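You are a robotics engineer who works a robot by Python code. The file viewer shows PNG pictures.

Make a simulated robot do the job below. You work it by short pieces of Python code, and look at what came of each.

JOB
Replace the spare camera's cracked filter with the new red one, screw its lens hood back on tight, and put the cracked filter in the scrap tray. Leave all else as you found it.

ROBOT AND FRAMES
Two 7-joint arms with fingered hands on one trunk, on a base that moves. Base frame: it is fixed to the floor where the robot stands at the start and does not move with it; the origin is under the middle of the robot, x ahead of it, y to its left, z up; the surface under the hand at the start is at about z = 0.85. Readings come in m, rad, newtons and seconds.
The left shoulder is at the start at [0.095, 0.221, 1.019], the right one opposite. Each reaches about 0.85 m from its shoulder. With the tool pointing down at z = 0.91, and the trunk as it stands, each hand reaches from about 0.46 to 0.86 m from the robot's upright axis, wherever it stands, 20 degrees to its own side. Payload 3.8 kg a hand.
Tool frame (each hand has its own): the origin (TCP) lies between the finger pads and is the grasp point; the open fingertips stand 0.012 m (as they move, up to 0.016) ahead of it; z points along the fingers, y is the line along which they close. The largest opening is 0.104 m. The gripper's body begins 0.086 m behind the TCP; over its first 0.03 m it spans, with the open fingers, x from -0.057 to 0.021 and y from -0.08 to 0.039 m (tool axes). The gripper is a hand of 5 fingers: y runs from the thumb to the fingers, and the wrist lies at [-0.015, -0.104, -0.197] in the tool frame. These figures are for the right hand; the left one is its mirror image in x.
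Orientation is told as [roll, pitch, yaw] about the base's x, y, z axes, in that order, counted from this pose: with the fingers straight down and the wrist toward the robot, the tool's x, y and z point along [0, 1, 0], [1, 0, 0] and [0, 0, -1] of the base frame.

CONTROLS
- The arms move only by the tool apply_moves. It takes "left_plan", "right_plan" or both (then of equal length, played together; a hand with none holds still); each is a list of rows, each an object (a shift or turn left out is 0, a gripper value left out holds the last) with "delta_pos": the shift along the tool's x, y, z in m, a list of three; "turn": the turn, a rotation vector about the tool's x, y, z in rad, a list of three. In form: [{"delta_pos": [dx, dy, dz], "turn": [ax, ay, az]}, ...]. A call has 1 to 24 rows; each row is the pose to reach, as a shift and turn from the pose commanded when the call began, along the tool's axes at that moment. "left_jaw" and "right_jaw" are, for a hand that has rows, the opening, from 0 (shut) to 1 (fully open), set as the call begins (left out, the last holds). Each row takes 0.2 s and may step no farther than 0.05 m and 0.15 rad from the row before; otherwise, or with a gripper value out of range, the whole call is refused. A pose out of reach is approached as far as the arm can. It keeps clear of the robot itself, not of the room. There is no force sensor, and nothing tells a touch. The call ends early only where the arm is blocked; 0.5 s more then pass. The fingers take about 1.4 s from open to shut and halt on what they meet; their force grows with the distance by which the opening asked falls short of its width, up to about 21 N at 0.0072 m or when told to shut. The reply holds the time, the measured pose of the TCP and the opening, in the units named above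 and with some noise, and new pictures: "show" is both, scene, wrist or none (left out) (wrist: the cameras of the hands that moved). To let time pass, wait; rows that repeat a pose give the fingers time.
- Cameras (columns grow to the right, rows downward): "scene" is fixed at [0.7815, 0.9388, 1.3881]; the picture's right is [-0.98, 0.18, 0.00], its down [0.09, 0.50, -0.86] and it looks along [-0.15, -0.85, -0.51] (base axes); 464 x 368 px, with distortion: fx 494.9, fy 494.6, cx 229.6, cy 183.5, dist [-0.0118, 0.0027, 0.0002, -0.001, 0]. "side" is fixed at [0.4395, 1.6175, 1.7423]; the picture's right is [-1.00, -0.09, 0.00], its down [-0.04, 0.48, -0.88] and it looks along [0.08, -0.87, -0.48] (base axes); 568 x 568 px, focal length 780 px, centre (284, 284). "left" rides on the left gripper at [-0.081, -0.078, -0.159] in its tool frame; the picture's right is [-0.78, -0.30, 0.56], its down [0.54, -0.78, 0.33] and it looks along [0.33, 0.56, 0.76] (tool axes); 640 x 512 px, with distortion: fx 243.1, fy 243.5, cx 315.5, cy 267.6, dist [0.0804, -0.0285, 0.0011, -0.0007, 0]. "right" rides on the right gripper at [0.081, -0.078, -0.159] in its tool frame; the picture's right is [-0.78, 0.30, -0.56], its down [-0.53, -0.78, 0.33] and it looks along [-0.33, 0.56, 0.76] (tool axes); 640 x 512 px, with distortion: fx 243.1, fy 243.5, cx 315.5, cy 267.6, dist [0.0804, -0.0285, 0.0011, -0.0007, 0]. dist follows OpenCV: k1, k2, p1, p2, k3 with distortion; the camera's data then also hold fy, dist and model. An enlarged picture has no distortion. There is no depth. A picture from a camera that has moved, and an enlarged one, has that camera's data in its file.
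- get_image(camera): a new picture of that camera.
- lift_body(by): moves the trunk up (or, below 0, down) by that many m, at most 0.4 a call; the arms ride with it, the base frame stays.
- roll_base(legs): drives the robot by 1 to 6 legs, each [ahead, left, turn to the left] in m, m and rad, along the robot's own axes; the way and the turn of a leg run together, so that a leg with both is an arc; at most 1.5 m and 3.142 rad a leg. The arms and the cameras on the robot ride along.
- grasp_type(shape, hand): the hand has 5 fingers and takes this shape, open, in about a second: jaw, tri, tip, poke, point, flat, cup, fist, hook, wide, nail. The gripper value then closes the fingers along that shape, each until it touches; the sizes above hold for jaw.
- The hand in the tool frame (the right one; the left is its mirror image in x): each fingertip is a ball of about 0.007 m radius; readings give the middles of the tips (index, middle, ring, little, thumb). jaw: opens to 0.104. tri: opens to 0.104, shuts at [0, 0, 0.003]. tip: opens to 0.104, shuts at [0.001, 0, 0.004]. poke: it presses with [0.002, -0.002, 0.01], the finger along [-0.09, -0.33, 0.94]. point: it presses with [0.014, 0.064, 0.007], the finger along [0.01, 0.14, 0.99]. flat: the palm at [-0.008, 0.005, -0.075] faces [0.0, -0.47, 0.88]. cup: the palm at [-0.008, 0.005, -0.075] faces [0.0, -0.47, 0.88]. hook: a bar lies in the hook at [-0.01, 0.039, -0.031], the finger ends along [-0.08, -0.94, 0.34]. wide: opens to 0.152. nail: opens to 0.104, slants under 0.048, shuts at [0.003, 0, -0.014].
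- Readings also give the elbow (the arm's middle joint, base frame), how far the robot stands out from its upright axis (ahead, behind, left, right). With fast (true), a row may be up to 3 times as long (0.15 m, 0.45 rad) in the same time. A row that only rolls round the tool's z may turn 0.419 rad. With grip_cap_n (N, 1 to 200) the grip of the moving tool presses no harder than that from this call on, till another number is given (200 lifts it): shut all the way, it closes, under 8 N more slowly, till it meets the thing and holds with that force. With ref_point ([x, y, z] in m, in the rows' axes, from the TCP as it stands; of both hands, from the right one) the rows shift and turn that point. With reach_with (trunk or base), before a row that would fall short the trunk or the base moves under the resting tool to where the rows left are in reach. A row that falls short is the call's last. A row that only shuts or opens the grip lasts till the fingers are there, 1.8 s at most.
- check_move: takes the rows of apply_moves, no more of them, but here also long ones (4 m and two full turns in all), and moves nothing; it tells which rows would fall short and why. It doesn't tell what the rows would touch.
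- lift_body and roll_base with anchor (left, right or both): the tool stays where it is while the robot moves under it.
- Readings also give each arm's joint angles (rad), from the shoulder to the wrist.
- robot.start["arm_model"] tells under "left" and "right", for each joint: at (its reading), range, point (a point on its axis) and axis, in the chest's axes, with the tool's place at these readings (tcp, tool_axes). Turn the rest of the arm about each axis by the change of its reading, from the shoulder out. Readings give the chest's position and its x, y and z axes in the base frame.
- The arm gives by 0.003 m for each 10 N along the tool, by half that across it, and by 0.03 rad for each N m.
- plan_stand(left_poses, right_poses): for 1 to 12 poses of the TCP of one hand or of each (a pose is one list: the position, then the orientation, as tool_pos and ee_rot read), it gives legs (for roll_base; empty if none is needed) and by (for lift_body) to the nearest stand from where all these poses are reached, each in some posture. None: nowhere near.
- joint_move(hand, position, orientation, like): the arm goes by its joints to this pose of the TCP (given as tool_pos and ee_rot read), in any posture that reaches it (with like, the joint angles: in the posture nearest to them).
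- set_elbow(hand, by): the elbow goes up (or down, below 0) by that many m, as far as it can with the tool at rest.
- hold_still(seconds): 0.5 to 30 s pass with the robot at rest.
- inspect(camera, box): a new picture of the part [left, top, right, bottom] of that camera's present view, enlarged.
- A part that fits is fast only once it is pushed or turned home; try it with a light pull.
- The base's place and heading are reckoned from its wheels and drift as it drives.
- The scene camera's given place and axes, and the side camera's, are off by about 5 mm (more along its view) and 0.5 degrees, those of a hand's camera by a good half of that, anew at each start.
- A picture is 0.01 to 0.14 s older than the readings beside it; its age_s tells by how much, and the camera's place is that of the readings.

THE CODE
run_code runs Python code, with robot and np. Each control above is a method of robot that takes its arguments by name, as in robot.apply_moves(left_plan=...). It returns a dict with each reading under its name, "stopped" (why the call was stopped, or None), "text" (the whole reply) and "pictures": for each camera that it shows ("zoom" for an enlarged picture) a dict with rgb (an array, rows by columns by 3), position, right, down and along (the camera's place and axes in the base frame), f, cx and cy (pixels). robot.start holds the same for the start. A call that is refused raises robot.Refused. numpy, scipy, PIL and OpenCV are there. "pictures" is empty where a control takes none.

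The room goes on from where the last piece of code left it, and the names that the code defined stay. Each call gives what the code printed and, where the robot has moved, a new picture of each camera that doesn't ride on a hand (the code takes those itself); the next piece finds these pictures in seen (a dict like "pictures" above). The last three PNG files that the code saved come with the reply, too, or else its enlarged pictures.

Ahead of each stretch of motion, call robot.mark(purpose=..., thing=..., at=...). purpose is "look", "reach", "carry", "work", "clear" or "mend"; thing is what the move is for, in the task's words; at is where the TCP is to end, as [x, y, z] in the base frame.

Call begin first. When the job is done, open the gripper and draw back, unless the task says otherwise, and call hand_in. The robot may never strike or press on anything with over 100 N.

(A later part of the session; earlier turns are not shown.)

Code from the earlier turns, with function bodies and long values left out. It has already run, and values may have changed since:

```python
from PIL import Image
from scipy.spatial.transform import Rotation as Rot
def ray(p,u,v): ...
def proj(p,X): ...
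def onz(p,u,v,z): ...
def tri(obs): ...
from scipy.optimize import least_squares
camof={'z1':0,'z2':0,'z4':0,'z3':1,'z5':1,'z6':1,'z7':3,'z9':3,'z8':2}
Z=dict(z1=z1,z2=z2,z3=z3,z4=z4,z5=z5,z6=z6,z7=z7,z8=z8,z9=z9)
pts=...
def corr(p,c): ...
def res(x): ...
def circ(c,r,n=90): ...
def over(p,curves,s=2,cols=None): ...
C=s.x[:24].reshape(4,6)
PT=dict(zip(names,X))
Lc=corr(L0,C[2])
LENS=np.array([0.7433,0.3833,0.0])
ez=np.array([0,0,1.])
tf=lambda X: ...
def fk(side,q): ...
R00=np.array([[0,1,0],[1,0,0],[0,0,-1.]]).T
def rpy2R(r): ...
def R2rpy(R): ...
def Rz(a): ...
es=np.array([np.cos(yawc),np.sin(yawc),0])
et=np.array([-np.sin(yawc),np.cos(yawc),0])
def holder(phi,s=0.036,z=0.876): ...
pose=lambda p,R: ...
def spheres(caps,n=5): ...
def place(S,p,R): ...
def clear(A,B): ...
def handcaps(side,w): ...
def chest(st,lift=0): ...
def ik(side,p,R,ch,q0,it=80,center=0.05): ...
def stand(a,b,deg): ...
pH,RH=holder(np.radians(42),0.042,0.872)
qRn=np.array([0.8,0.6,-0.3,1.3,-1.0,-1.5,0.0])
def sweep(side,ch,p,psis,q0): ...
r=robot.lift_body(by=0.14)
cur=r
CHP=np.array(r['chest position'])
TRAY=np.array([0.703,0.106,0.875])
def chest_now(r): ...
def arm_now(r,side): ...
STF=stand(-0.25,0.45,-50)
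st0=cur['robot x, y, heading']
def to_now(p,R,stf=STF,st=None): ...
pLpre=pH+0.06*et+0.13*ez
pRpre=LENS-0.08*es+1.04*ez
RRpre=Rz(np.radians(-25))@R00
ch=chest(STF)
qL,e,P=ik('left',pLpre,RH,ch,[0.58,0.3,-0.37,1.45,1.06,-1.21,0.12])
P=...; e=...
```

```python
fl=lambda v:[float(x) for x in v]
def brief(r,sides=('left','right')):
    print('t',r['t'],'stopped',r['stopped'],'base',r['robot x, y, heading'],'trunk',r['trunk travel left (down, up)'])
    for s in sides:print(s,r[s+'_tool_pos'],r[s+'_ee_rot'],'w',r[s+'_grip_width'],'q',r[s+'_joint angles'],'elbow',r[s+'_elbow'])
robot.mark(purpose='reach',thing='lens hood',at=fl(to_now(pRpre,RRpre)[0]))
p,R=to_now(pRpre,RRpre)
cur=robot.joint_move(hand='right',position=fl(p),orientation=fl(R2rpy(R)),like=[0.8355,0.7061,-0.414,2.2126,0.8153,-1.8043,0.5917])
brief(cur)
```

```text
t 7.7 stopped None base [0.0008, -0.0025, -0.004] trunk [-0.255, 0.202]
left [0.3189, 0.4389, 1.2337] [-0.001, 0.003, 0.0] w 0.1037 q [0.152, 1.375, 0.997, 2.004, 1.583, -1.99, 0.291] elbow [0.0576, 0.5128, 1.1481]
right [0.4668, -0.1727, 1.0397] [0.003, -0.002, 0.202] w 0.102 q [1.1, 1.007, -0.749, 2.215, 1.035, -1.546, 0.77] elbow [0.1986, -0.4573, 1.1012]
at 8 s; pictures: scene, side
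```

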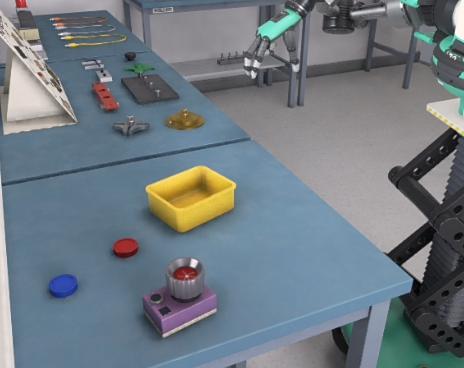

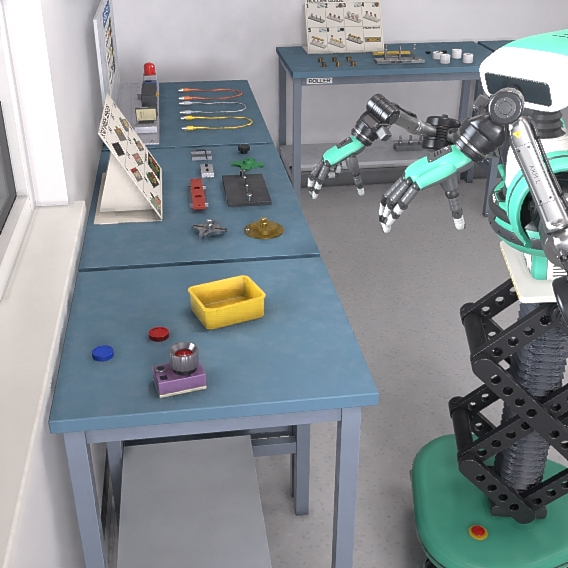

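```python
def meas(r,s):return np.array(r[s+'_tool_pos']),rpy2R(r[s+'_ee_rot'])
cmd={s:meas(cur,s) for s in('left','right')}
def rows_of(start,poses):
    p0,R0_=start
    return [{'delta_pos':fl(R0_.T@(p-p0)),'turn':fl(Rot.from_matrix(R0_.T@R).as_rotvec())} for p,R in poses]
def seg(a,b,dp=0.045,dr=0.14,n=None,ease=False):
    (p0,Ra),(p1,Rb)=a,b;rv=Rot.from_matrix(Ra.T@Rb).as_rotvec()
    if n is None:n=max(1,int(np.ceil(max(np.linalg.norm(p1-p0)/dp,np.linalg.norm(rv)/dr)-1e-9)))
    return [(p0+(p1-p0)*t,Ra@Rot.from_rotvec(rv*t).as_matrix()) for t in np.arange(1,n+1)/n]
def go(left=None,right=None,**kw):
    global cur
    n=max(len(left or[]),len(right or[]));a={}
    for s,pl in(('left',left),('right',right)):
        if pl:
            pl=list(pl)+[pl[-1]]*(n-len(pl));a[s+'_plan']=rows_of(cmd[s],pl)
    cur=robot.apply_moves(**a,**kw)
    for s,pl in(('left',left),('right',right)):
        if pl:
            cmd[s]=pl[-1]
            p,R=meas(cur,s)
            print(s,'err mm',np.round((p-cmd[s][0])*1000,1),'rot',np.round(Rot.from_matrix(R@cmd[s][1].T).as_rotvec(),3),'w',cur[s+'_grip_width'],'q',cur[s+'_joint angles'])
    if cur['stopped']:print('STOPPED',cur['stopped']);print(cur['text'])
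    return cur
def chk(left=None,right=None):
    n=max(len(left or[]),len(right or[]));a={}
    for s,pl in(('left',left),('right',right)):
        if pl:
            pl=list(pl)+[pl[-1]]*(n-len(pl));a[s+'_plan']=rows_of(cmd[s],pl)
    r=robot.check_move(**a);print(r['text']);return r
tgt=to_now(pLpre,RH)
pl=seg(cmd['left'],tgt)
print(len(pl));r=chk(left=pl)
```

```text
13
every row is in reach
left fingertips at the last pose, as now bent (base frame): [[0.521, -0.069, 1.005], [0.527, -0.061, 0.991], [0.535, -0.049, 0.982], [0.545, -0.026, 0.983], [0.422, -0.008, 1.001]]
at 8 s; pictures: scene, side
```

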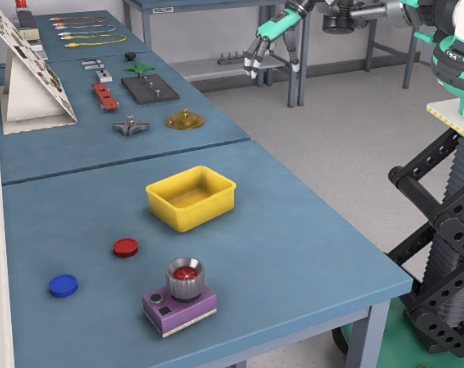

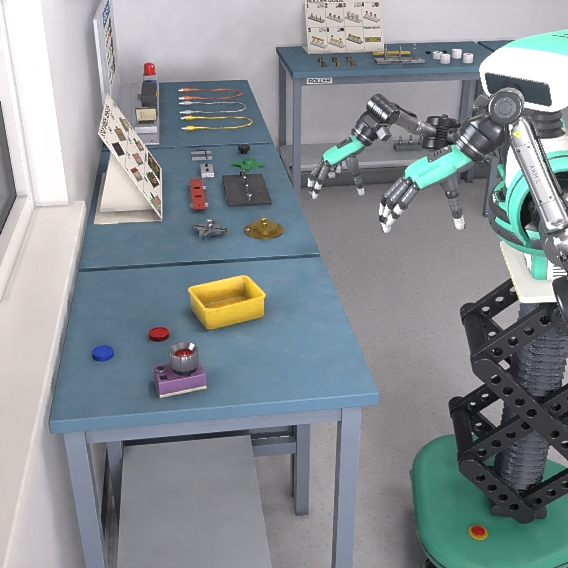

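```python
robot.mark(purpose='reach',thing='spare camera',at=fl(tgt[0]))
go(left=pl)
cur=robot.grasp_type(shape='tri',hand='left');brief(cur)
def turnposes(c,a0,a1,z0,z1,step=20):
    n=int(np.ceil(abs(a1-a0)/step))
    return [(np.array([c[0],c[1],z0+(z1-z0)*t]),Rz(np.radians(a0+(a1-a0)*t))@R00) for t in np.arange(1,n+1)/n]
Lp=[to_now(pH+0.05*ez,RH),to_now(pH,RH)]
Rp=[to_now(pRpre,RRpre)]*2+[to_now(LENS+0.98*ez,RRpre),to_now(LENS+0.914*ez,RRpre)]+[to_now(*x) for x in turnposes(LENS,-25,175,0.914,0.914)]
r=chk(left=Lp,right=Rp)
```

```text
left err mm [-1.2 -0.2  3.2] rot [ 0.002 -0.006 -0.002] w 0.1037 q [-1.145, 2.403, 1.052, 1.838, 2.517, -0.328, 0.154]
t 11.7 stopped None base [0.0008, -0.0025, -0.004] trunk [-0.255, 0.202]
left [0.4745, -0.036, 1.0046] [-0.834, -0.005, -0.509] w 0.1022 q [-1.147, 2.405, 1.054, 1.836, 2.517, -0.325, 0.154] elbow [0.2677, 0.3952, 1.2327]
right [0.4675, -0.1723, 1.0398] [0.003, -0.002, 0.202] w 0.102 q [1.112, 1.004, -0.744, 2.215, 1.042, -1.555, 0.768] elbow [0.2, -0.4556, 1.1008]
left hand would fall short: row 1, 2, 3, 4, 5, 6, 7, 8, 9, 10, 11, 12, 13, 14 (row 1: joint 1, 2, 5 at its end (1 is at the shoulder); short by 0.066 m and 0.0 rad; another posture of the arm reaches the last pose; with reach_with the robot looks for a place from which the rows are in reach)
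right hand would fall short: row 14 (row 14: joint 3, 7 at its end (1 is at the shoulder); short by 0.001 m and 0.227 rad; another posture of the arm reaches the last pose; with reach_with the robot looks for a place from which the rows are in reach)
left fingertips at the last pose, as now bent (base frame): [[0.573, -0.1, 0.876], [0.58, -0.091, 0.863], [0.547, -0.013, 0.889], [0.55, -0.004, 0.882], [0.474, -0.037, 0.871]]
right fingertips at the last pose, as now bent (base frame): [[0.461, -0.139, 0.911], [0.451, -0.125, 0.91], [0.499, -0.077, 0.969], [0.494, -0.067, 0.975], [0.557, -0.071, 0.912]]
at 12 s; pictures: scene, side
```

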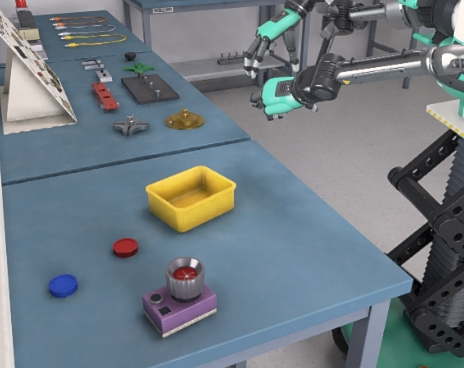

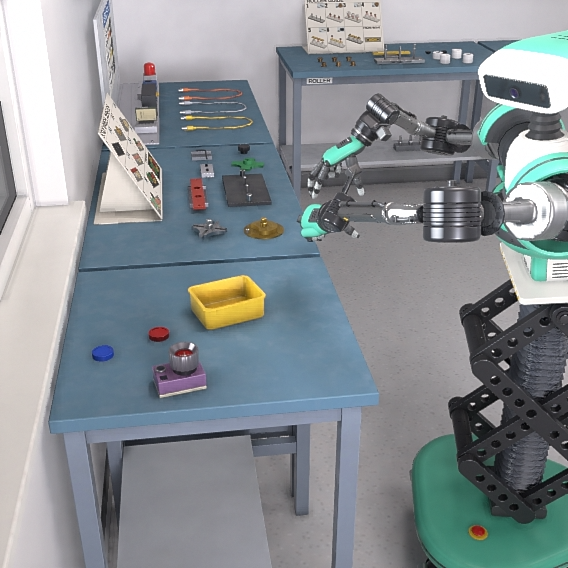

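```python
qa=np.array(cur['left_joint angles']);c_=chest_now(cur);c_=(c_[0],c_[1])
qb,e,P=ik('left',tgt[0],tgt[1],c_,[0.75,0.45,-0.55,1.83,1.3,-1.3,0.45]);print(e,qb,P[3])
SLo=spheres(handcaps('left',0.104));SRo=spheres(handcaps('right',0.104))
Rh=place(SRo,*meas(cur,'right'))
for t in np.linspace(0,1,11):
    q=qa+(qb-qa)*t;p,R,P,A=fk('left',q);p=c_[1]@p+c_[0];R=c_[1]@R;H=place(SLo,p,R)
    print(round(t,1),p,round(clear(H,Rh)[0],3),round((H[:,2]-H[:,3]).min(),3))
```

```text
1.938441831371232e-06 [ 0.7478  0.4241 -0.5426  1.8328  1.2672 -1.2316  0.56  ] [0.2251 0.3272 0.9719]
0.0 [ 0.474  -0.0369  1.0055] 0.067 0.988
0.1 [0.5179 0.0795 1.015 ] 0.192 0.999
0.2 [0.5327 0.1872 1.0245] 0.298 1.009
0.3 [0.5253 0.2722 1.0221] 0.364 1.007
0.4 [0.5081 0.3238 1.0042] 0.411 0.987
0.5 [0.4934 0.3361 0.9753] 0.434 0.955
0.6 [0.4884 0.3088 0.9467] 0.428 0.924
0.7 [0.4922 0.2474 0.9304] 0.39 0.906
0.8 [0.4976 0.1615 0.9347] 0.299 0.911
0.9 [0.4944 0.0629 0.9607] 0.188 0.939
1.0 [ 0.474  -0.0364  1.002 ] 0.069 0.984
at 12 s; pictures: none, as the robot has not moved
```

```python
robot.mark(purpose='reach',thing='spare camera',at=fl(tgt[0]))
try:
    cur=robot.joint_move(hand='left',position=fl(tgt[0]),orientation=fl(R2rpy(tgt[1])),like=fl(qb));brief(cur)
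    cmd['left']=tgt
    r=chk(left=Lp,right=Rp)
except robot.Refused as e:print('refused',e)
```

```text
t 16.0 stopped None base [0.0008, -0.0025, -0.004] trunk [-0.255, 0.202]
left [0.4747, -0.0383, 1.0021] [-0.842, 0.004, -0.505] w 0.1022 q [0.946, 0.637, -0.84, 1.822, 1.466, -0.979, 0.611] elbow [0.2402, 0.378, 1.0282]
right [0.4672, -0.172, 1.0397] [0.002, -0.002, 0.202] w 0.102 q [1.101, 1.007, -0.752, 2.213, 1.035, -1.545, 0.77] elbow [0.2001, -0.4573, 1.103]
right hand would fall short: row 14 (row 14: joint 3, 7 at its end (1 is at the shoulder); short by 0.001 m and 0.227 rad; another posture of the arm reaches the last pose; with reach_with the robot looks for a place from which the rows are in reach)
left fingertips at the last pose, as now bent (base frame): [[0.573, -0.1, 0.876], [0.579, -0.092, 0.863], [0.549, -0.011, 0.891], [0.554, 0.0, 0.886], [0.473, -0.038, 0.871]]
right fingertips at the last pose, as now bent (base frame): [[0.461, -0.139, 0.911], [0.451, -0.125, 0.91], [0.499, -0.077, 0.969], [0.494, -0.067, 0.975], [0.557, -0.071, 0.912]]
at 16 s; pictures: scene, side
```

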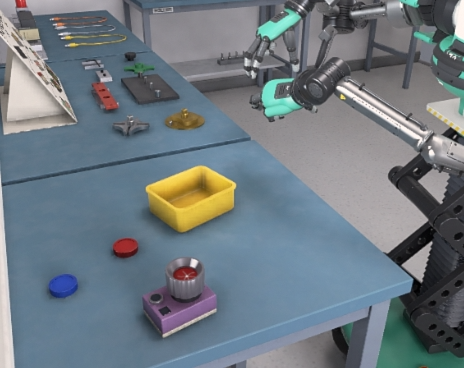

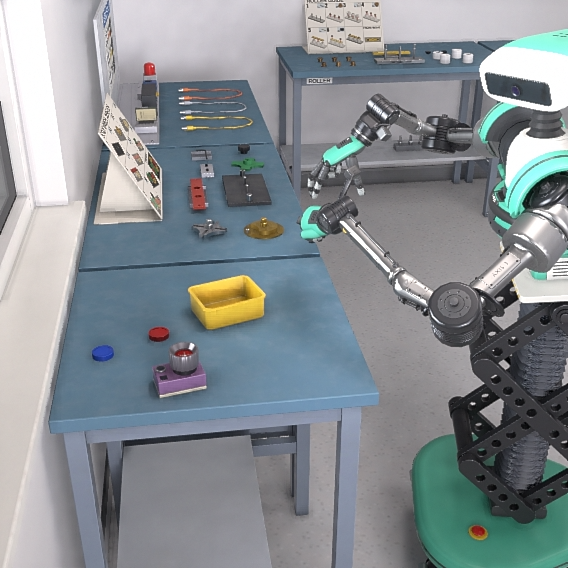

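```python
for a,b,d in[(-0.25,0.45,-50),(-0.29,0.44,-44),(-0.30,0.44,-48)]:
    st=stand(a,b,d);ch=chest(st)
    q,e,P=ik('left',pH,RH,ch,cur['left_joint angles'],center=0)
    Sh,W,E=P[1],P[5],P[3];u=(W-Sh)/np.linalg.norm(W-Sh);c0=Sh+u*((E-Sh)@u)
    Es=np.array([tf(c0+Rot.from_rotvec(u*t).apply(E-c0)) for t in np.linspace(-1,1,9)])
    print((a,b,d),np.round(st,3),q,'\n',Es[:,[0,2]].round(3).tolist())
    Lp=[to_now(pH+0.05*ez,RH,st),to_now(pH,RH,st)]
    Rp=[cmd['right']]*2+[to_now(LENS+0.98*ez,RRpre,st),to_now(LENS+0.914*ez,RRpre,st)]+[to_now(*x,st) for x in turnposes(LENS,-25,155,0.914,0.914)]
    r=chk(left=Lp,right=Rp)
    r=chk(right=[to_now(PT['red']+0.1*ez,Rz(-0.6)@R00,st),to_now(PT['red'],Rz(-0.6)@R00,st),to_now(TRAY+0.1*ez,Rz(-0.9)@R00,st),to_now(TRAY,Rz(-0.9)@R00,st)])
```

```text
(-0.25, 0.45, -50) [ 0.396  0.764 -0.641] [ 0.8718  0.4292 -0.9159  1.4014  1.4987 -0.8413  0.2422] 
 [[0.005, 0.929], [0.044, 0.93], [0.083, 0.941], [0.12, 0.962], [0.153, 0.991], [0.179, 1.026], [0.198, 1.065], [0.207, 1.106], [0.207, 1.146]]
every row is in reach
left fingertips at the last pose, as now bent (base frame): [[0.573, -0.1, 0.876], [0.579, -0.092, 0.863], [0.549, -0.011, 0.891], [0.554, 0.0, 0.886], [0.473, -0.038, 0.871]]
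right fingertips at the last pose, as now bent (base frame): [[0.451, -0.121, 0.911], [0.446, -0.105, 0.91], [0.508, -0.076, 0.969], [0.507, -0.065, 0.975], [0.565, -0.09, 0.912]]
every row is in reach
right fingertips at the last pose, as now bent (base frame): [[0.696, -0.357, 0.873], [0.693, -0.374, 0.872], [0.625, -0.372, 0.931], [0.621, -0.382, 0.937], [0.58, -0.334, 0.874]]
(-0.29, 0.44, -44) [ 0.36   0.745 -0.536] [ 0.9503  0.306  -0.918   1.1973  1.5955 -0.9313  0.062 ] 
 [[-0.021, 0.953], [0.01, 0.952], [0.042, 0.96], [0.072, 0.977], [0.1, 1.0], [0.123, 1.03], [0.14, 1.063], [0.149, 1.098], [0.151, 1.132]]
every row is in reach
left fingertips at the last pose, as now bent (base frame): [[0.582, -0.125, 0.876], [0.589, -0.117, 0.863], [0.567, -0.033, 0.891], [0.573, -0.023, 0.886], [0.489, -0.052, 0.871]]
right fingertips at the last pose, as now bent (base frame): [[0.458, -0.133, 0.911], [0.455, -0.116, 0.91], [0.519, -0.094, 0.969], [0.519, -0.083, 0.975], [0.575, -0.114, 0.912]]
every row is in reach
right fingertips at the last pose, as now bent (base frame): [[0.677, -0.393, 0.873], [0.672, -0.409, 0.872], [0.605, -0.4, 0.931], [0.6, -0.41, 0.937], [0.564, -0.358, 0.874]]
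(-0.3, 0.44, -48) [ 0.35   0.742 -0.606] [ 0.9153  0.4074 -0.8774  1.2593  1.6092 -0.922   0.0775] 
 [[-0.022, 0.945], [0.01, 0.945], [0.044, 0.955], [0.076, 0.973], [0.105, 0.999], [0.128, 1.03], [0.145, 1.066], [0.155, 1.103], [0.156, 1.139]]
every row is in reach
left fingertips at the last pose, as now bent (base frame): [[0.596, -0.077, 0.876], [0.602, -0.068, 0.863], [0.574, 0.013, 0.891], [0.58, 0.025, 0.886], [0.498, -0.01, 0.871]]
right fingertips at the last pose, as now bent (base frame): [[0.473, -0.093, 0.911], [0.469, -0.077, 0.91], [0.531, -0.05, 0.969], [0.531, -0.039, 0.975], [0.588, -0.066, 0.912]]
every row is in reach
right fingertips at the last pose, as now bent (base frame): [[0.709, -0.337, 0.873], [0.705, -0.354, 0.872], [0.638, -0.349, 0.931], [0.634, -0.36, 0.937], [0.594, -0.31, 0.874]]
at 16 s; pictures: scene, side
```

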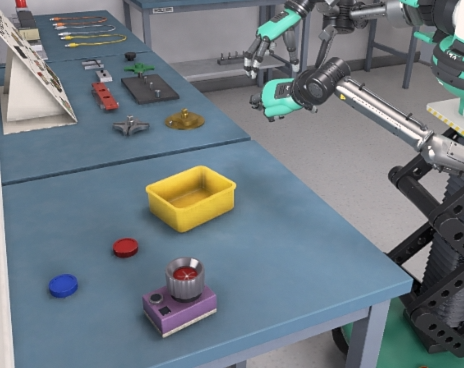

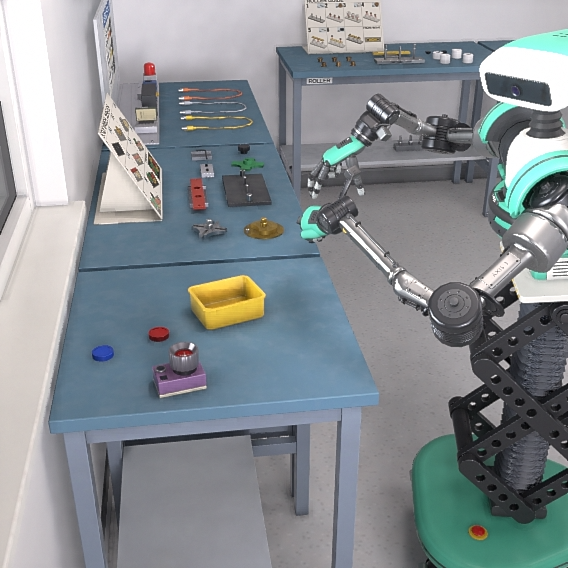

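```python
STF=stand(-0.295,0.445,-46);print(STF)
x0,y0,h0=cur['robot x, y, heading']
d1=0.63
mid=np.array([x0,y0])+Rz(h0)[:2,:2]@[0.0,d1]
dth=STF[2]-h0;d=Rz(-h0)[:2,:2]@(np.array(STF[:2])-mid)
V=np.array([[np.sin(dth),-(1-np.cos(dth))],[1-np.cos(dth),np.sin(dth)]])/dth
leg=np.linalg.solve(V,d);print(leg,dth)
robot.mark(purpose='reach',thing='spare camera',at=fl(pLpre))
cur=robot.roll_base(legs=[[0.0,d1,0.0],[float(leg[0]),float(leg[1]),float(dth)]]);brief(cur)
L1=robot.get_image(camera='left')['pictures']['left'];R1=robot.get_image(camera='right')['pictures']['right']
Image.fromarray(L1['rgb']).save('L1.png');Image.fromarray(R1['rgb']).save('R1.png')
```

```text
(np.float64(0.3538400994820525), np.float64(0.7484999259153136), np.float64(-0.5707226654021458))
[0.3059 0.2183] -0.5667226654021458
t 22.9 stopped None base [0.3589, 0.7711, -0.56] trunk [-0.255, 0.201]
left [0.7401, 0.4878, 1.0015] [-0.839, 0.002, -1.064] w 0.1022 q [0.946, 0.639, -0.838, 1.826, 1.463, -0.977, 0.613] elbow [0.7601, 0.9638, 1.0274]
right [0.6629, 0.3762, 1.0404] [0.002, 0.001, -0.356] w 0.102 q [1.101, 1.007, -0.752, 2.215, 1.035, -1.545, 0.77] elbow [0.2843, 0.2801, 1.1039]
at 23 s; pictures: scene, side, L1.png, R1.png
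```

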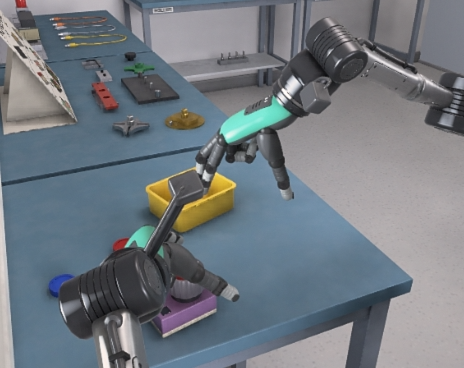

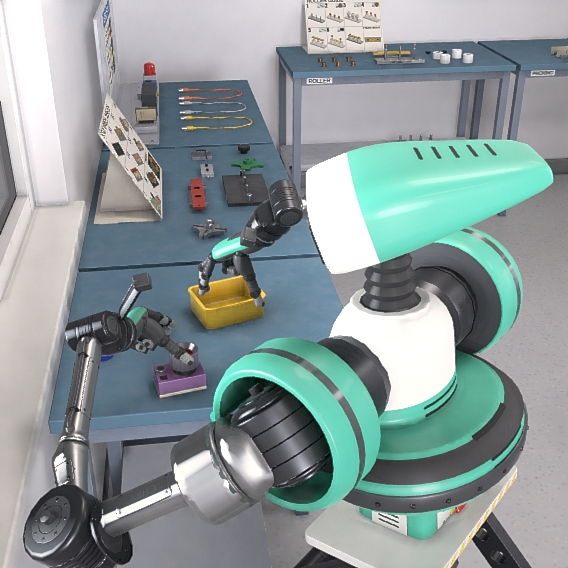

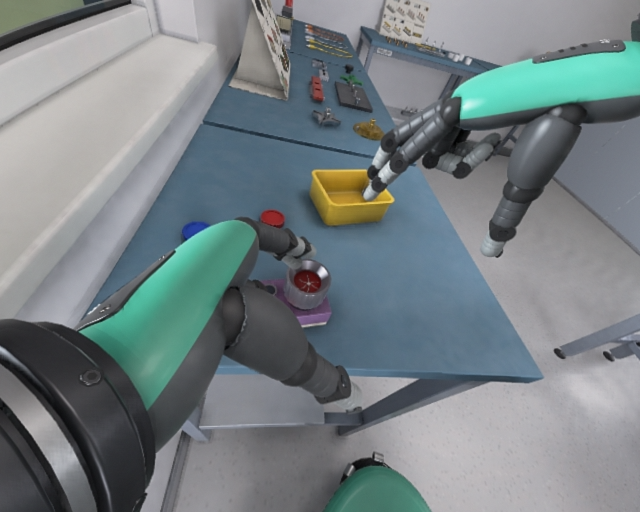

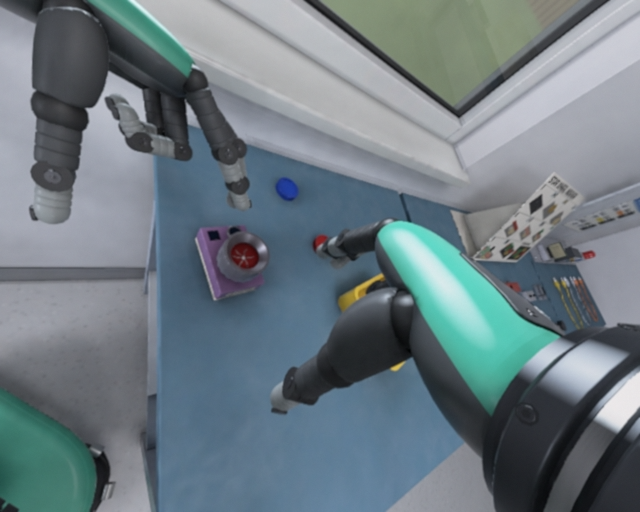

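```python
cmd={s:meas(cur,s) for s in('left','right')}
y1=robot.inspect(camera='left',box=[245,235,365,335])['pictures']['zoom']
y2=robot.inspect(camera='right',box=[175,205,295,305])['pictures']['zoom']
y3=robot.inspect(camera='left',box=[245,150,405,250])['pictures']['zoom']
```

```text
at 23 s; pictures: 055_zoom.png, 056_zoom.png, 057_zoom.png
```

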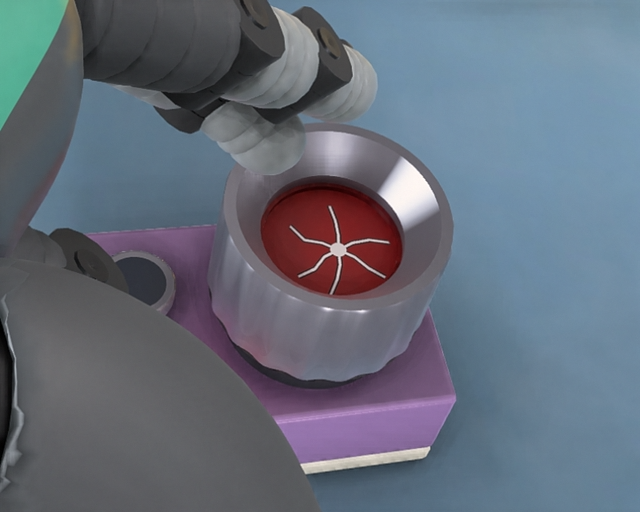

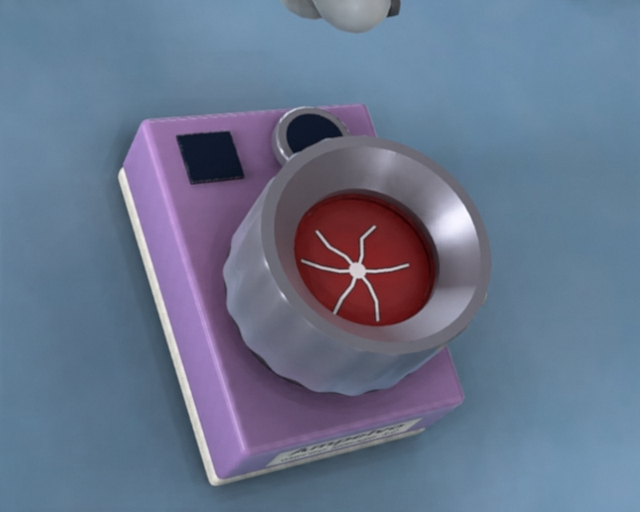

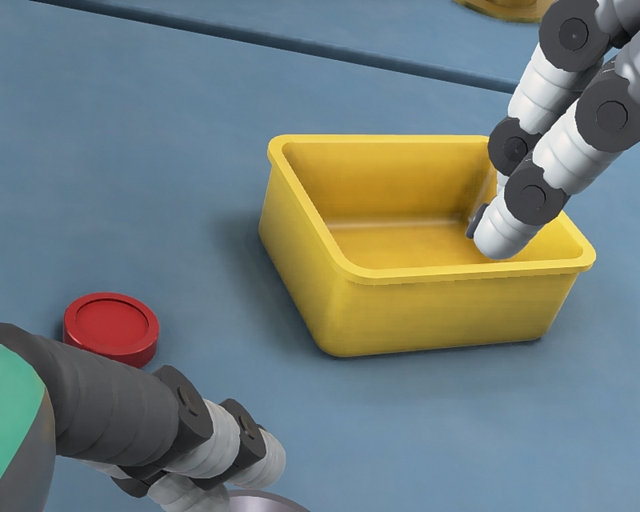

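```python
Z.update(y1=y1,y2=y2,y3=y3);camof.update(y1=2,y2=3,y3=2)
era={k:(0 if k.startswith('z') else 1) for k in Z}
for k in Z:
    if camof[k]<2:era[k]=0
P2={k:list(v) for k,v in pts.items()}
P2['crack']+=[('y1',338,249),('y2',357.5,270)]
P2['A']+=[('y1',456,398),('y2',247,453)]
P2['Ab']+=[('y1',428,457),('y2',212,485)]
P2['B']+=[('y2',463,398)]
P2['C']+=[('y2',364,104)]
P2['D']+=[('y2',145,120)]
P2['Db']+=[('y2',118,175)]
P2['red']+=[('y3',111,324)]
del P2['hood']
def camfix(p,c):   # mount error in the camera's own axes
    B=np.stack([p['right'],p['down'],p['along']],1);return corr(p,np.r_[B@c[:3],B@c[3:]])
def drift(p,d):
    q=dict(p);Q=Rz(d[2]);c0=np.array([0.74,0.38,0])
    q['position']=Q@(np.array(p['position'])-c0)+c0+[d[0],d[1],0]
    for k in('right','down','along'):q[k]=Q@np.array(p[k])
    return q
def view(k,Cc,d):
    p=camfix(Z[k],Cc[camof[k]]);return drift(p,d) if era[k]==0 else p
def bundle(P2,extra=None):
    nm=list(P2)
    X0=np.array([tri([(Z[z],u,v) for z,u,v in P2[n]])[0] for n in nm])
    sg=np.array([[.004]*3+[.006]*3]*2+[[.002]*3+[.0035]*3]*2)
    def f(x):
        Cc=x[:24].reshape(4,6);d=x[24:27];X=x[27:].reshape(-1,3);r=list((Cc/sg).ravel())+list(d/[.03,.03,.05])
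        V={k:view(k,Cc,d) for k in Z}
        for n,P in zip(nm,X):
            for z,u,v in P2[n]:r+=list((proj(V[z],P)[0]-[u,v])/(2.5 if n!='crack' else 1.5))
        if extra:r+=extra(V)
        return np.array(r)
    s=least_squares(f,np.r_[np.zeros(27),X0.ravel()],x_scale=0.001)
    sd=np.sqrt(np.diag(np.linalg.inv(s.jac.T@s.jac)))
    Cc=s.x[:24].reshape(4,6);d=s.x[24:27];X=dict(zip(nm,s.x[27:].reshape(-1,3)));V={k:view(k,Cc,d) for k in Z}
    print('cost',s.cost,'drift',d,'\n',Cc)
    for i,n in enumerate(nm):print(n,X[n],sd[27+3*i:30+3*i],[(z,np.round(proj(V[z],X[n])[0]-[u,v]).tolist()) for z,u,v in P2[n]])
    return Cc,d,X,V
Cc,dr,XP,V=bundle(P2)
def tips(r,s):
    p,R=meas(r,s);return np.array(r[s+'_fingertips'])@R.T+p
def balls(p,cs,r=0.007):
    out=[]
    for c in cs:
        a=c-p['position'];a/=np.linalg.norm(a);u=np.cross(a,[0,0,1.]);u/=np.linalg.norm(u);v=np.cross(a,u);tt=np.linspace(0,2*np.pi,30)[:,None]
        if a@p['along']>0.3:out.append(c+r*(u*np.cos(tt)+v*np.sin(tt)))
    return out
T=np.r_[tips(cur,'left'),tips(cur,'right')];r_hover=cur
for k,p,i in(('L',L1,2),('R',R1,3)):
    p=camfix(p,Cc[i]);Image.fromarray(over(p,balls(p,T),2)).save(f'tips{k}.png')
```

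```text
cost 11.411104791891654 drift [0.0104 0.0153 0.0134] 
 [[ 0.0023 -0.0032 -0.0048  0.0078  0.0003 -0.0006]
 [-0.0006 -0.0039  0.0013  0.0067 -0.0003  0.002 ]
 [-0.0009  0.0015  0.0007  0.0008 -0.0014 -0.0011]
 [ 0.0003  0.0003  0.0022 -0.0019  0.0011 -0.0019]]
crack [0.7516 0.4007 0.9149] [0.0014 0.0017 0.0019] [('z1', [0.0, -0.0]), ('z3', [-0.0, -0.0]), ('z7', [1.0, 0.0]), ('z8', [-0.0, -0.0]), ('y1', [0.0, 1.0]), ('y2', [-0.0, -0.0])]
A [0.7106 0.4126 0.8831] [0.0015 0.0017 0.002 ] [('z1', [1.0, -0.0]), ('z3', [0.0, 1.0]), ('z7', [1.0, -0.0]), ('z8', [-1.0, 1.0]), ('y1', [-0.0, -1.0]), ('y2', [0.0, -0.0])]
Ab [0.7103 0.4131 0.8499] [0.0015 0.0017 0.0022] [('z1', [2.0, 0.0]), ('z3', [0.0, 0.0]), ('z7', [0.0, -1.0]), ('z8', [1.0, 1.0]), ('y1', [-1.0, -1.0]), ('y2', [-0.0, -0.0])]
B [0.7369 0.3579 0.8837] [0.0016 0.0018 0.0022] [('z7', [-2.0, 2.0]), ('z8', [-1.0, -0.0]), ('y2', [1.0, -1.0])]
Bb [0.7386 0.3581 0.848 ] [0.0025 0.0021 0.003 ] [('z7', [-0.0, 0.0]), ('z8', [-0.0, -0.0])]
C [0.8188 0.3963 0.8832] [0.0016 0.0019 0.0021] [('z1', [-2.0, 1.0]), ('z3', [0.0, -0.0]), ('z7', [-2.0, 0.0]), ('y2', [1.0, 1.0])]
D [0.7929 0.4514 0.8835] [0.0015 0.0017 0.002 ] [('z1', [-0.0, 1.0]), ('z3', [-0.0, -1.0]), ('z8', [-0.0, -1.0]), ('y2', [-0.0, 1.0])]
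Db [0.7924 0.4524 0.8513] [0.0016 0.0017 0.0021] [('z1', [-0.0, 1.0]), ('z3', [0.0, -1.0]), ('z8', [2.0, 0.0]), ('y2', [-1.0, -1.0])]
red [0.8479 0.234  0.8594] [0.0018 0.0025 0.0026] [('z2', [-1.0, -2.0]), ('z3', [1.0, 3.0]), ('z6', [-0.0, -1.0]), ('z8', [-1.0, -0.0]), ('z9', [-0.0, 0.0]), ('y3', [1.0, -0.0])]
blue [0.945  0.3194 0.859 ] [0.0018 0.0026 0.0025] [('z2', [0.0, 0.0]), ('z6', [0.0, -0.0]), ('z8', [0.0, -1.0]), ('z9', [-0.0, -0.0])]
at 23 s; pictures: tipsL.png, tipsR.png
```

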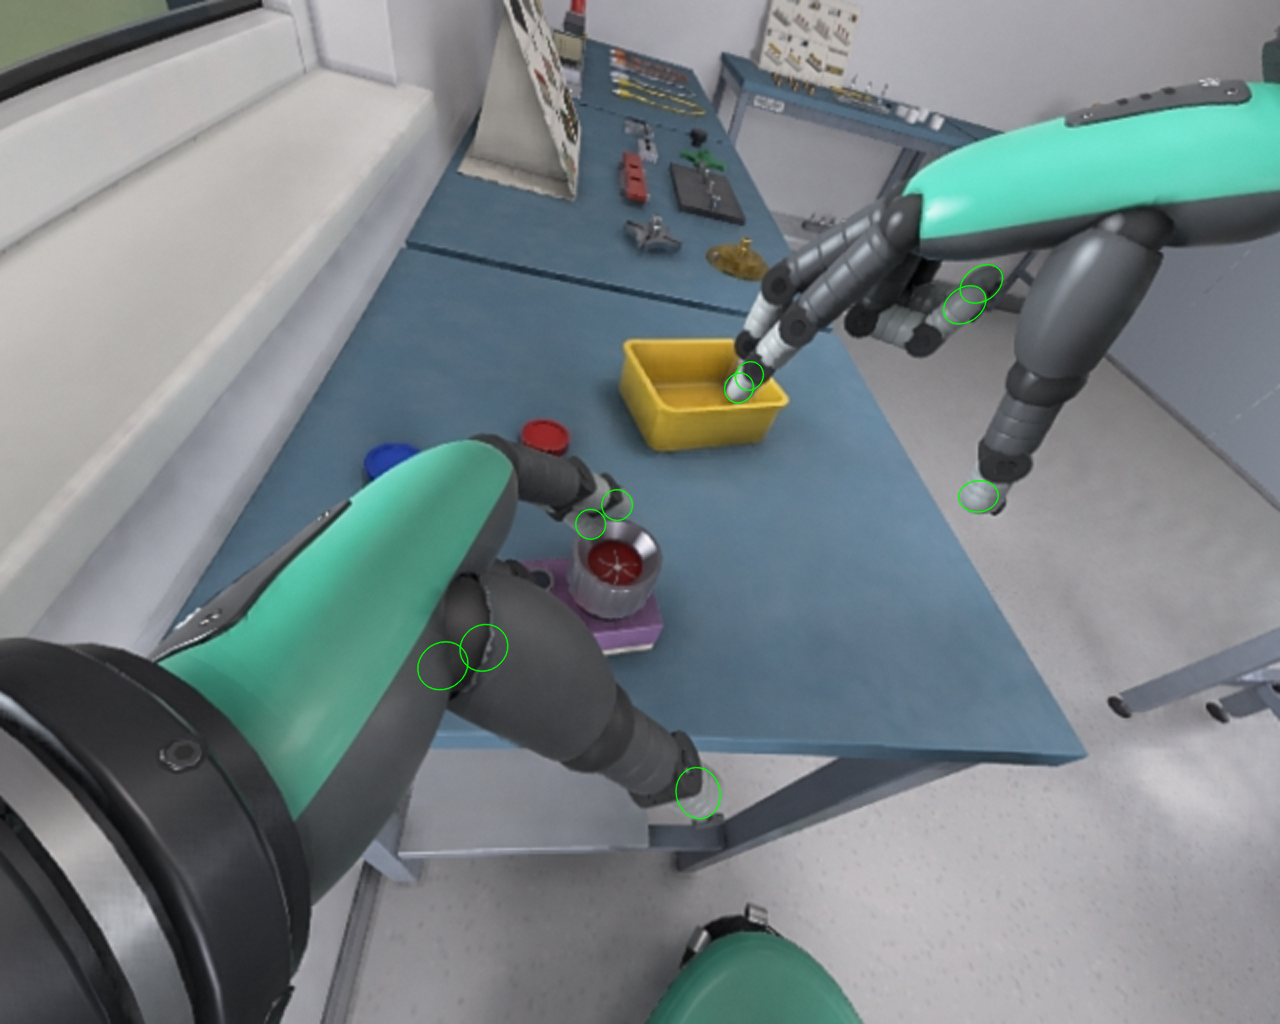

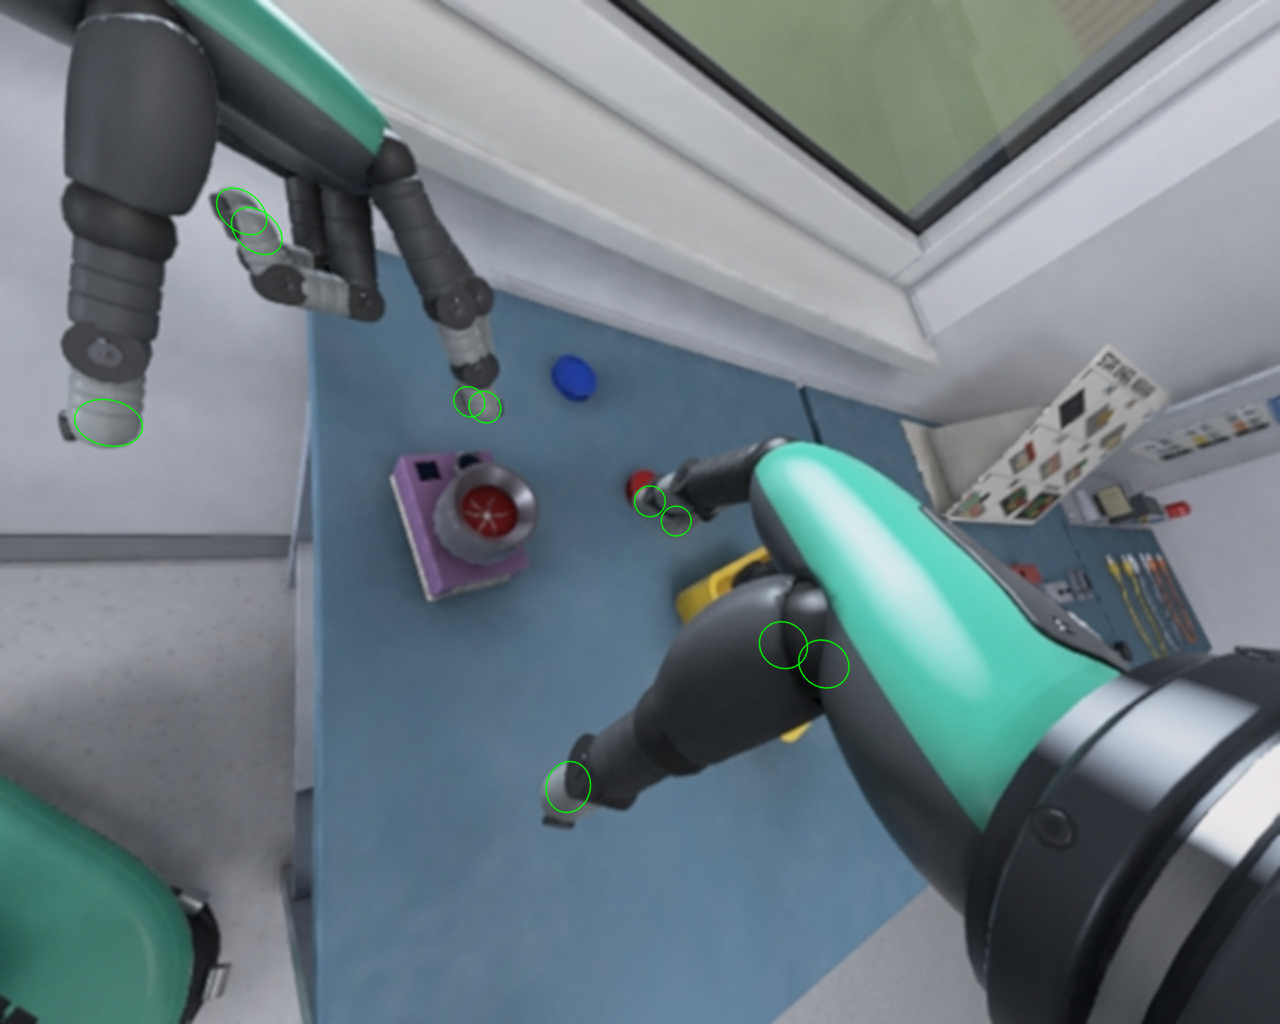

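```python
from scipy.ndimage import map_coordinates,gaussian_filter
def edgepts(p,c,r,w=6,n=72,mask=None):
    im=gaussian_filter(p['rgb'].astype(float),(1,1,0))
    t=np.linspace(0,2*np.pi,n,endpoint=False);U=np.stack([np.cos(t),np.sin(t),0*t],1)
    a=proj(p,c+r*U);b=proj(p,c+r*np.stack([np.cos(t+.01),np.sin(t+.01),0*t],1));tg=b-a;tg/=np.linalg.norm(tg,axis=1)[:,None];nr=np.stack([-tg[:,1],tg[:,0]],1)
    out=[];ss=np.arange(-w,w+.1,0.25)
    for i in range(n):
        if mask is not None and not mask(a[i],t[i]):continue
        q=a[i]+ss[:,None]*nr[i]
        if q.min()<1 or q[:,0].max()>im.shape[1]-2 or q[:,1].max()>im.shape[0]-2:continue
        v=np.stack([map_coordinates(im[...,k],[q[:,1],q[:,0]],order=1) for k in range(3)],1)
        g=np.linalg.norm(np.gradient(v,axis=0),axis=1);j=g.argmax()
        if 0<j<len(ss)-1 and g[j]>0.8:out.append(q[j])
    return np.array(out)
def fitcirc(views,c,r,fixz=False,fixr=False,ws=(6,4,3),masks=None):
    x=np.r_[c,r].astype(float);x0=x.copy()
    for w in ws:
        E=[edgepts(p,x[:3],x[3],w,mask=(masks[i] if masks else None)) for i,p in enumerate(views)]
        RY=[[ray(p,*e) for e in Ei] for p,Ei in zip(views,E)]
        O=np.array([o for Ri in RY for o,d in Ri]);D=np.array([d for Ri in RY for o,d in Ri])
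        def f(x):
            Q=O+D*((x[2]-O[:,2])/D[:,2])[:,None]
            return np.r_[(np.linalg.norm(Q[:,:2]-x[:2],axis=1)-x[3])*1000,(x[2]-x0[2])*(1e5 if fixz else 0),(x[3]-x0[3])*(1e5 if fixr else 0)]
        s=least_squares(f,x,loss='soft_l1',f_scale=0.2,x_scale=0.001);x=s.x
    print('circle',x,'n',len(O),'med mm',np.round(np.median(np.abs(s.fun)),2));return x
hx=fitcirc([V['y1'],V['y2']],[0.7538,0.3995,0.9285],0.0277)
h=hx[:3]
cv=[circ(h,hx[3]),circ(h-[0,0,0.033],0.0283),circ([h[0],h[1],0.8835],0.023)]
for k in('y1','y2'):Image.fromarray(over(V[k],cv)).save(f'o_{k}.png')
bc=(XP['A']+XP['B']+XP['C']+XP['D'])/4;d=XP['C']-XP['B']+XP['D']-XP['A'];d2=XP['A']-XP['B']+XP['D']-XP['C']
print(bc,np.degrees(np.arctan2(d[1],d[0])),np.degrees(np.arctan2(d2[1],d2[0]))-90,np.linalg.norm(d)/2,np.linalg.norm(d2)/2)
```

```text
circle [0.7539 0.3997 0.9287 0.0281] n 128 med mm 0.14
[0.7648 0.4045 0.8834] 25.188295380865664 25.380959904963476 0.0906976113335192 0.06076050090729702
at 23 s; pictures: o_y1.png, o_y2.png
```

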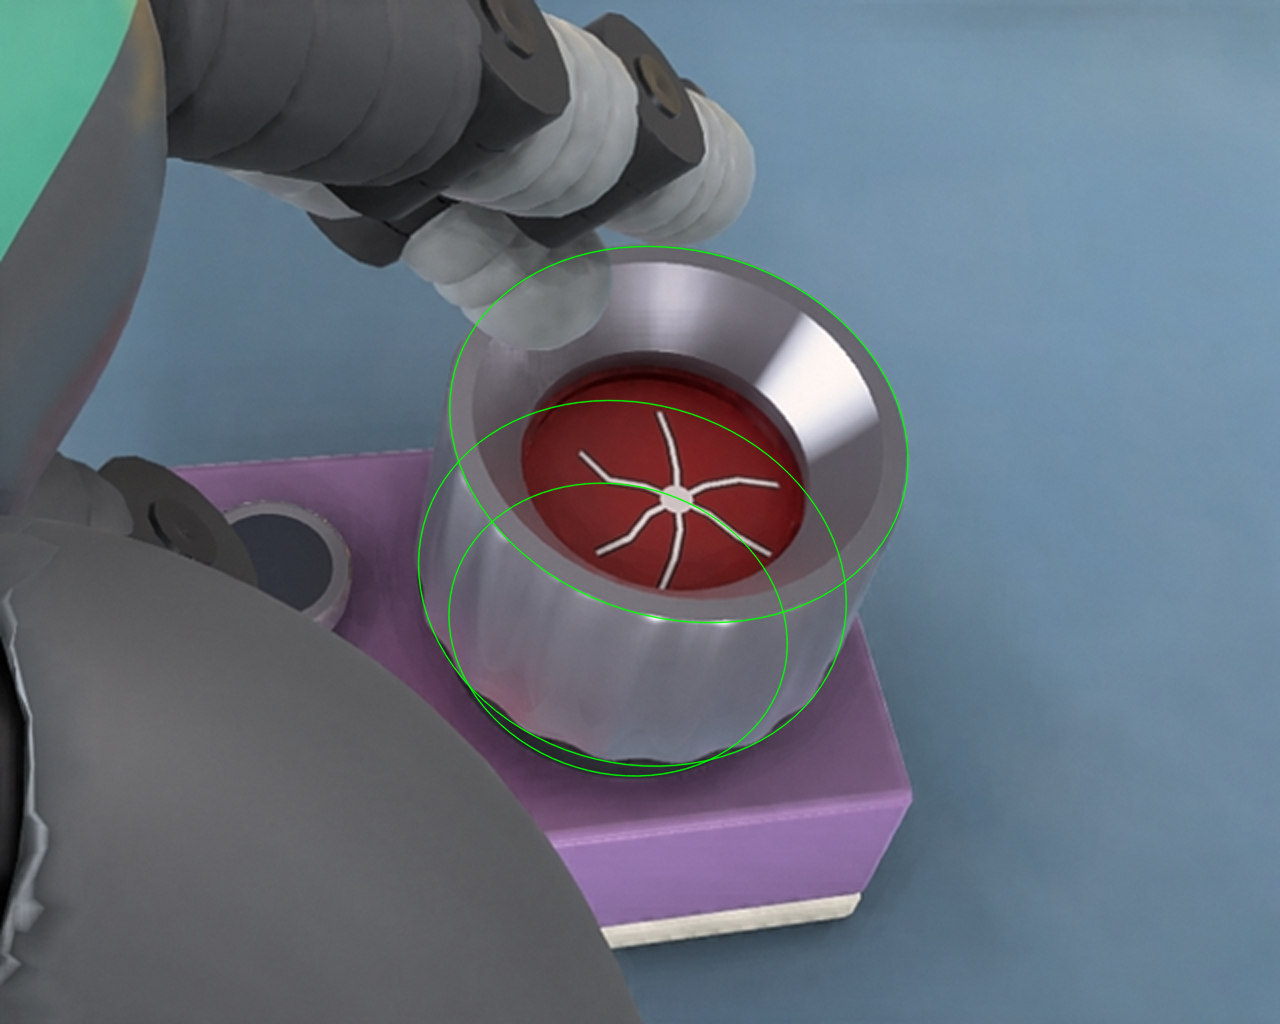

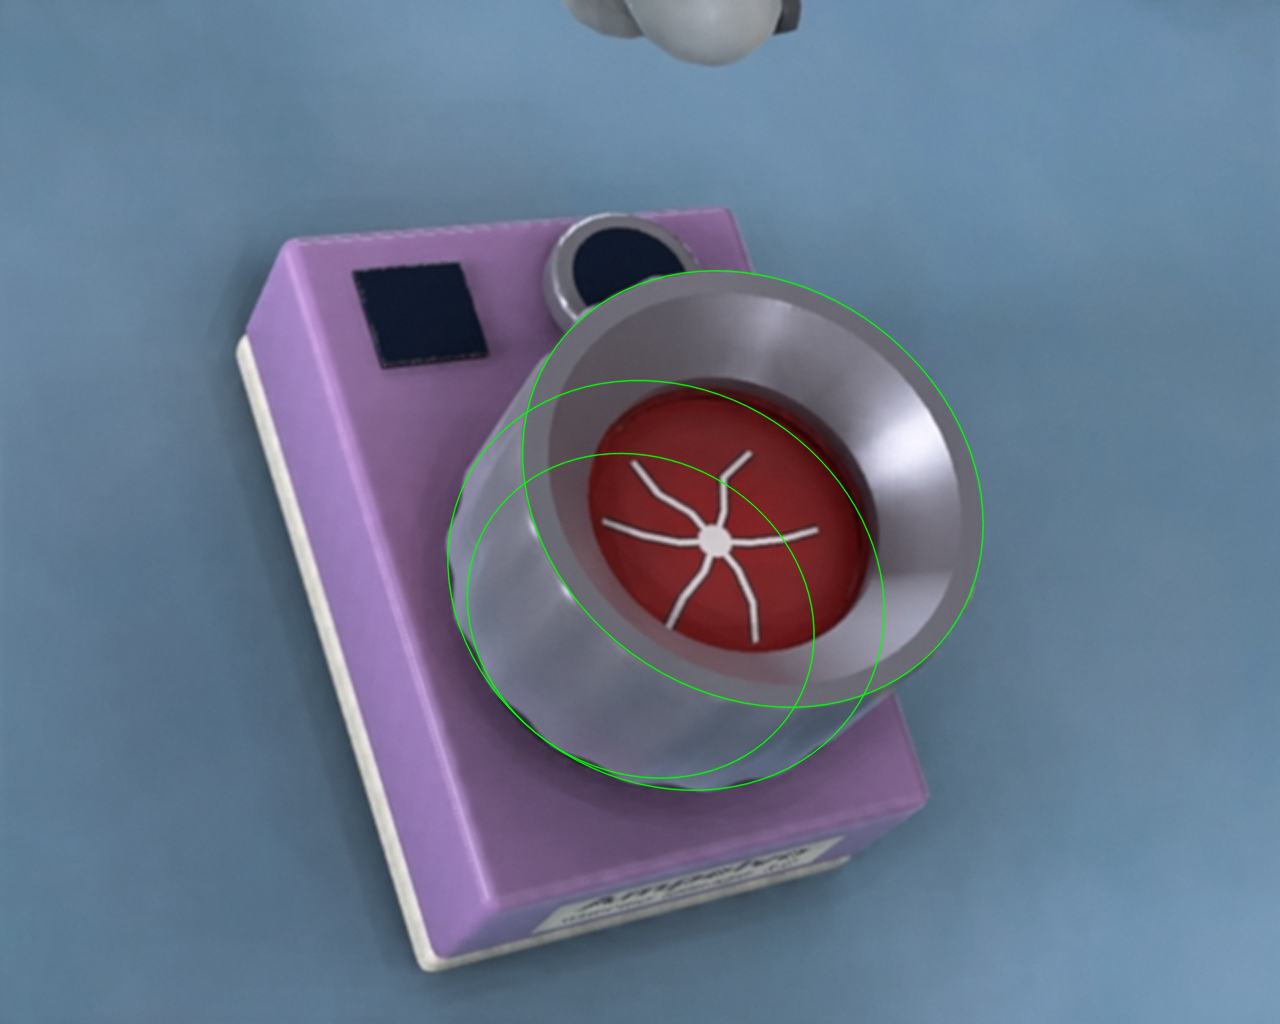

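```python
LENS=np.array([0.7539,0.3997,0]);yawc=np.radians(25.25)
es=np.array([np.cos(yawc),np.sin(yawc),0]);et=np.array([-np.sin(yawc),np.cos(yawc),0])
th=np.radians(13.3)+dr[2];ea=np.array([np.cos(th),np.sin(th),0]);eb=np.array([-np.sin(th),np.cos(th),0])
pH,RH=holder(np.radians(42),0.040,0.8715)
from scipy.interpolate import CubicSpline
def path(start,vias,end,dp=0.035,slow=(0.012,0.004),n=None):
    pts_=np.array([start[0]]+list(vias)+[end[0]]);u=np.r_[0,np.cumsum(np.linalg.norm(np.diff(pts_,axis=0),axis=1))]
    from scipy.interpolate import PchipInterpolator
    sp=PchipInterpolator(u,pts_);uu=np.linspace(0,u[-1],400);Q=sp(uu);L=np.r_[0,np.cumsum(np.linalg.norm(np.diff(Q,axis=0),axis=1))]
    tail=sum(slow);rv=Rot.from_matrix(start[1].T@end[1]).as_rotvec();main=L[-1]-tail
    m=n or int(np.ceil(max(main/dp,np.linalg.norm(rv)/0.14)))
    ls=list(main*np.arange(1,m+1)/m)+list(main+np.cumsum(slow))
    return [(sp(np.interp(l,L,uu)),start[1]@Rot.from_rotvec(rv*min(1,(i+1)/m)).as_matrix()) for i,l in enumerate(ls)]
pl=path(cmd['left'],[pH+0.085*ez+0.012*et+0.004*es,pH+0.04*ez+0.002*es],(pH,RH),dp=0.03)
RR=lambda a:Rz(np.radians(a))@R00
pr=[cmd['right']]*3+seg(cmd['right'],(LENS+0.985*ez,RR(-25)),n=len(pl)-3)
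for (a,Ra),(b,Rb) in zip(pl,pr):print(a,b,round(clear(place(SLo,a,Ra),place(SRo,b,Rb))[0],3))
r=chk(left=pl,right=pr)
```

```text
[0.7579 0.4686 0.9947] [0.6629 0.3762 1.0404] 0.068
[0.774  0.4504 0.9829] [0.6629 0.3762 1.0404] 0.077
[0.7862 0.4343 0.965 ] [0.6629 0.3762 1.0404] 0.093
[0.7905 0.4232 0.9409] [0.6811 0.3809 1.0293] 0.09
[0.7919 0.4178 0.9145] [0.6993 0.3856 1.0182] 0.084
[0.7913 0.4169 0.8875] [0.7175 0.3903 1.0072] 0.078
[0.7904 0.4168 0.8755] [0.7357 0.395  0.9961] 0.065
[0.7901 0.4168 0.8715] [0.7539 0.3997 0.985 ] 0.048
every row is in reach
left fingertips at the last pose, as now bent (base frame): [[0.808, 0.361, 0.876], [0.818, 0.365, 0.863], [0.84, 0.448, 0.891], [0.851, 0.455, 0.886], [0.763, 0.471, 0.871]]
right fingertips at the last pose, as now bent (base frame): [[0.809, 0.383, 0.982], [0.802, 0.367, 0.981], [0.736, 0.381, 1.04], [0.73, 0.371, 1.046], [0.699, 0.425, 0.983]]
at 23 s; pictures: scene, side
```

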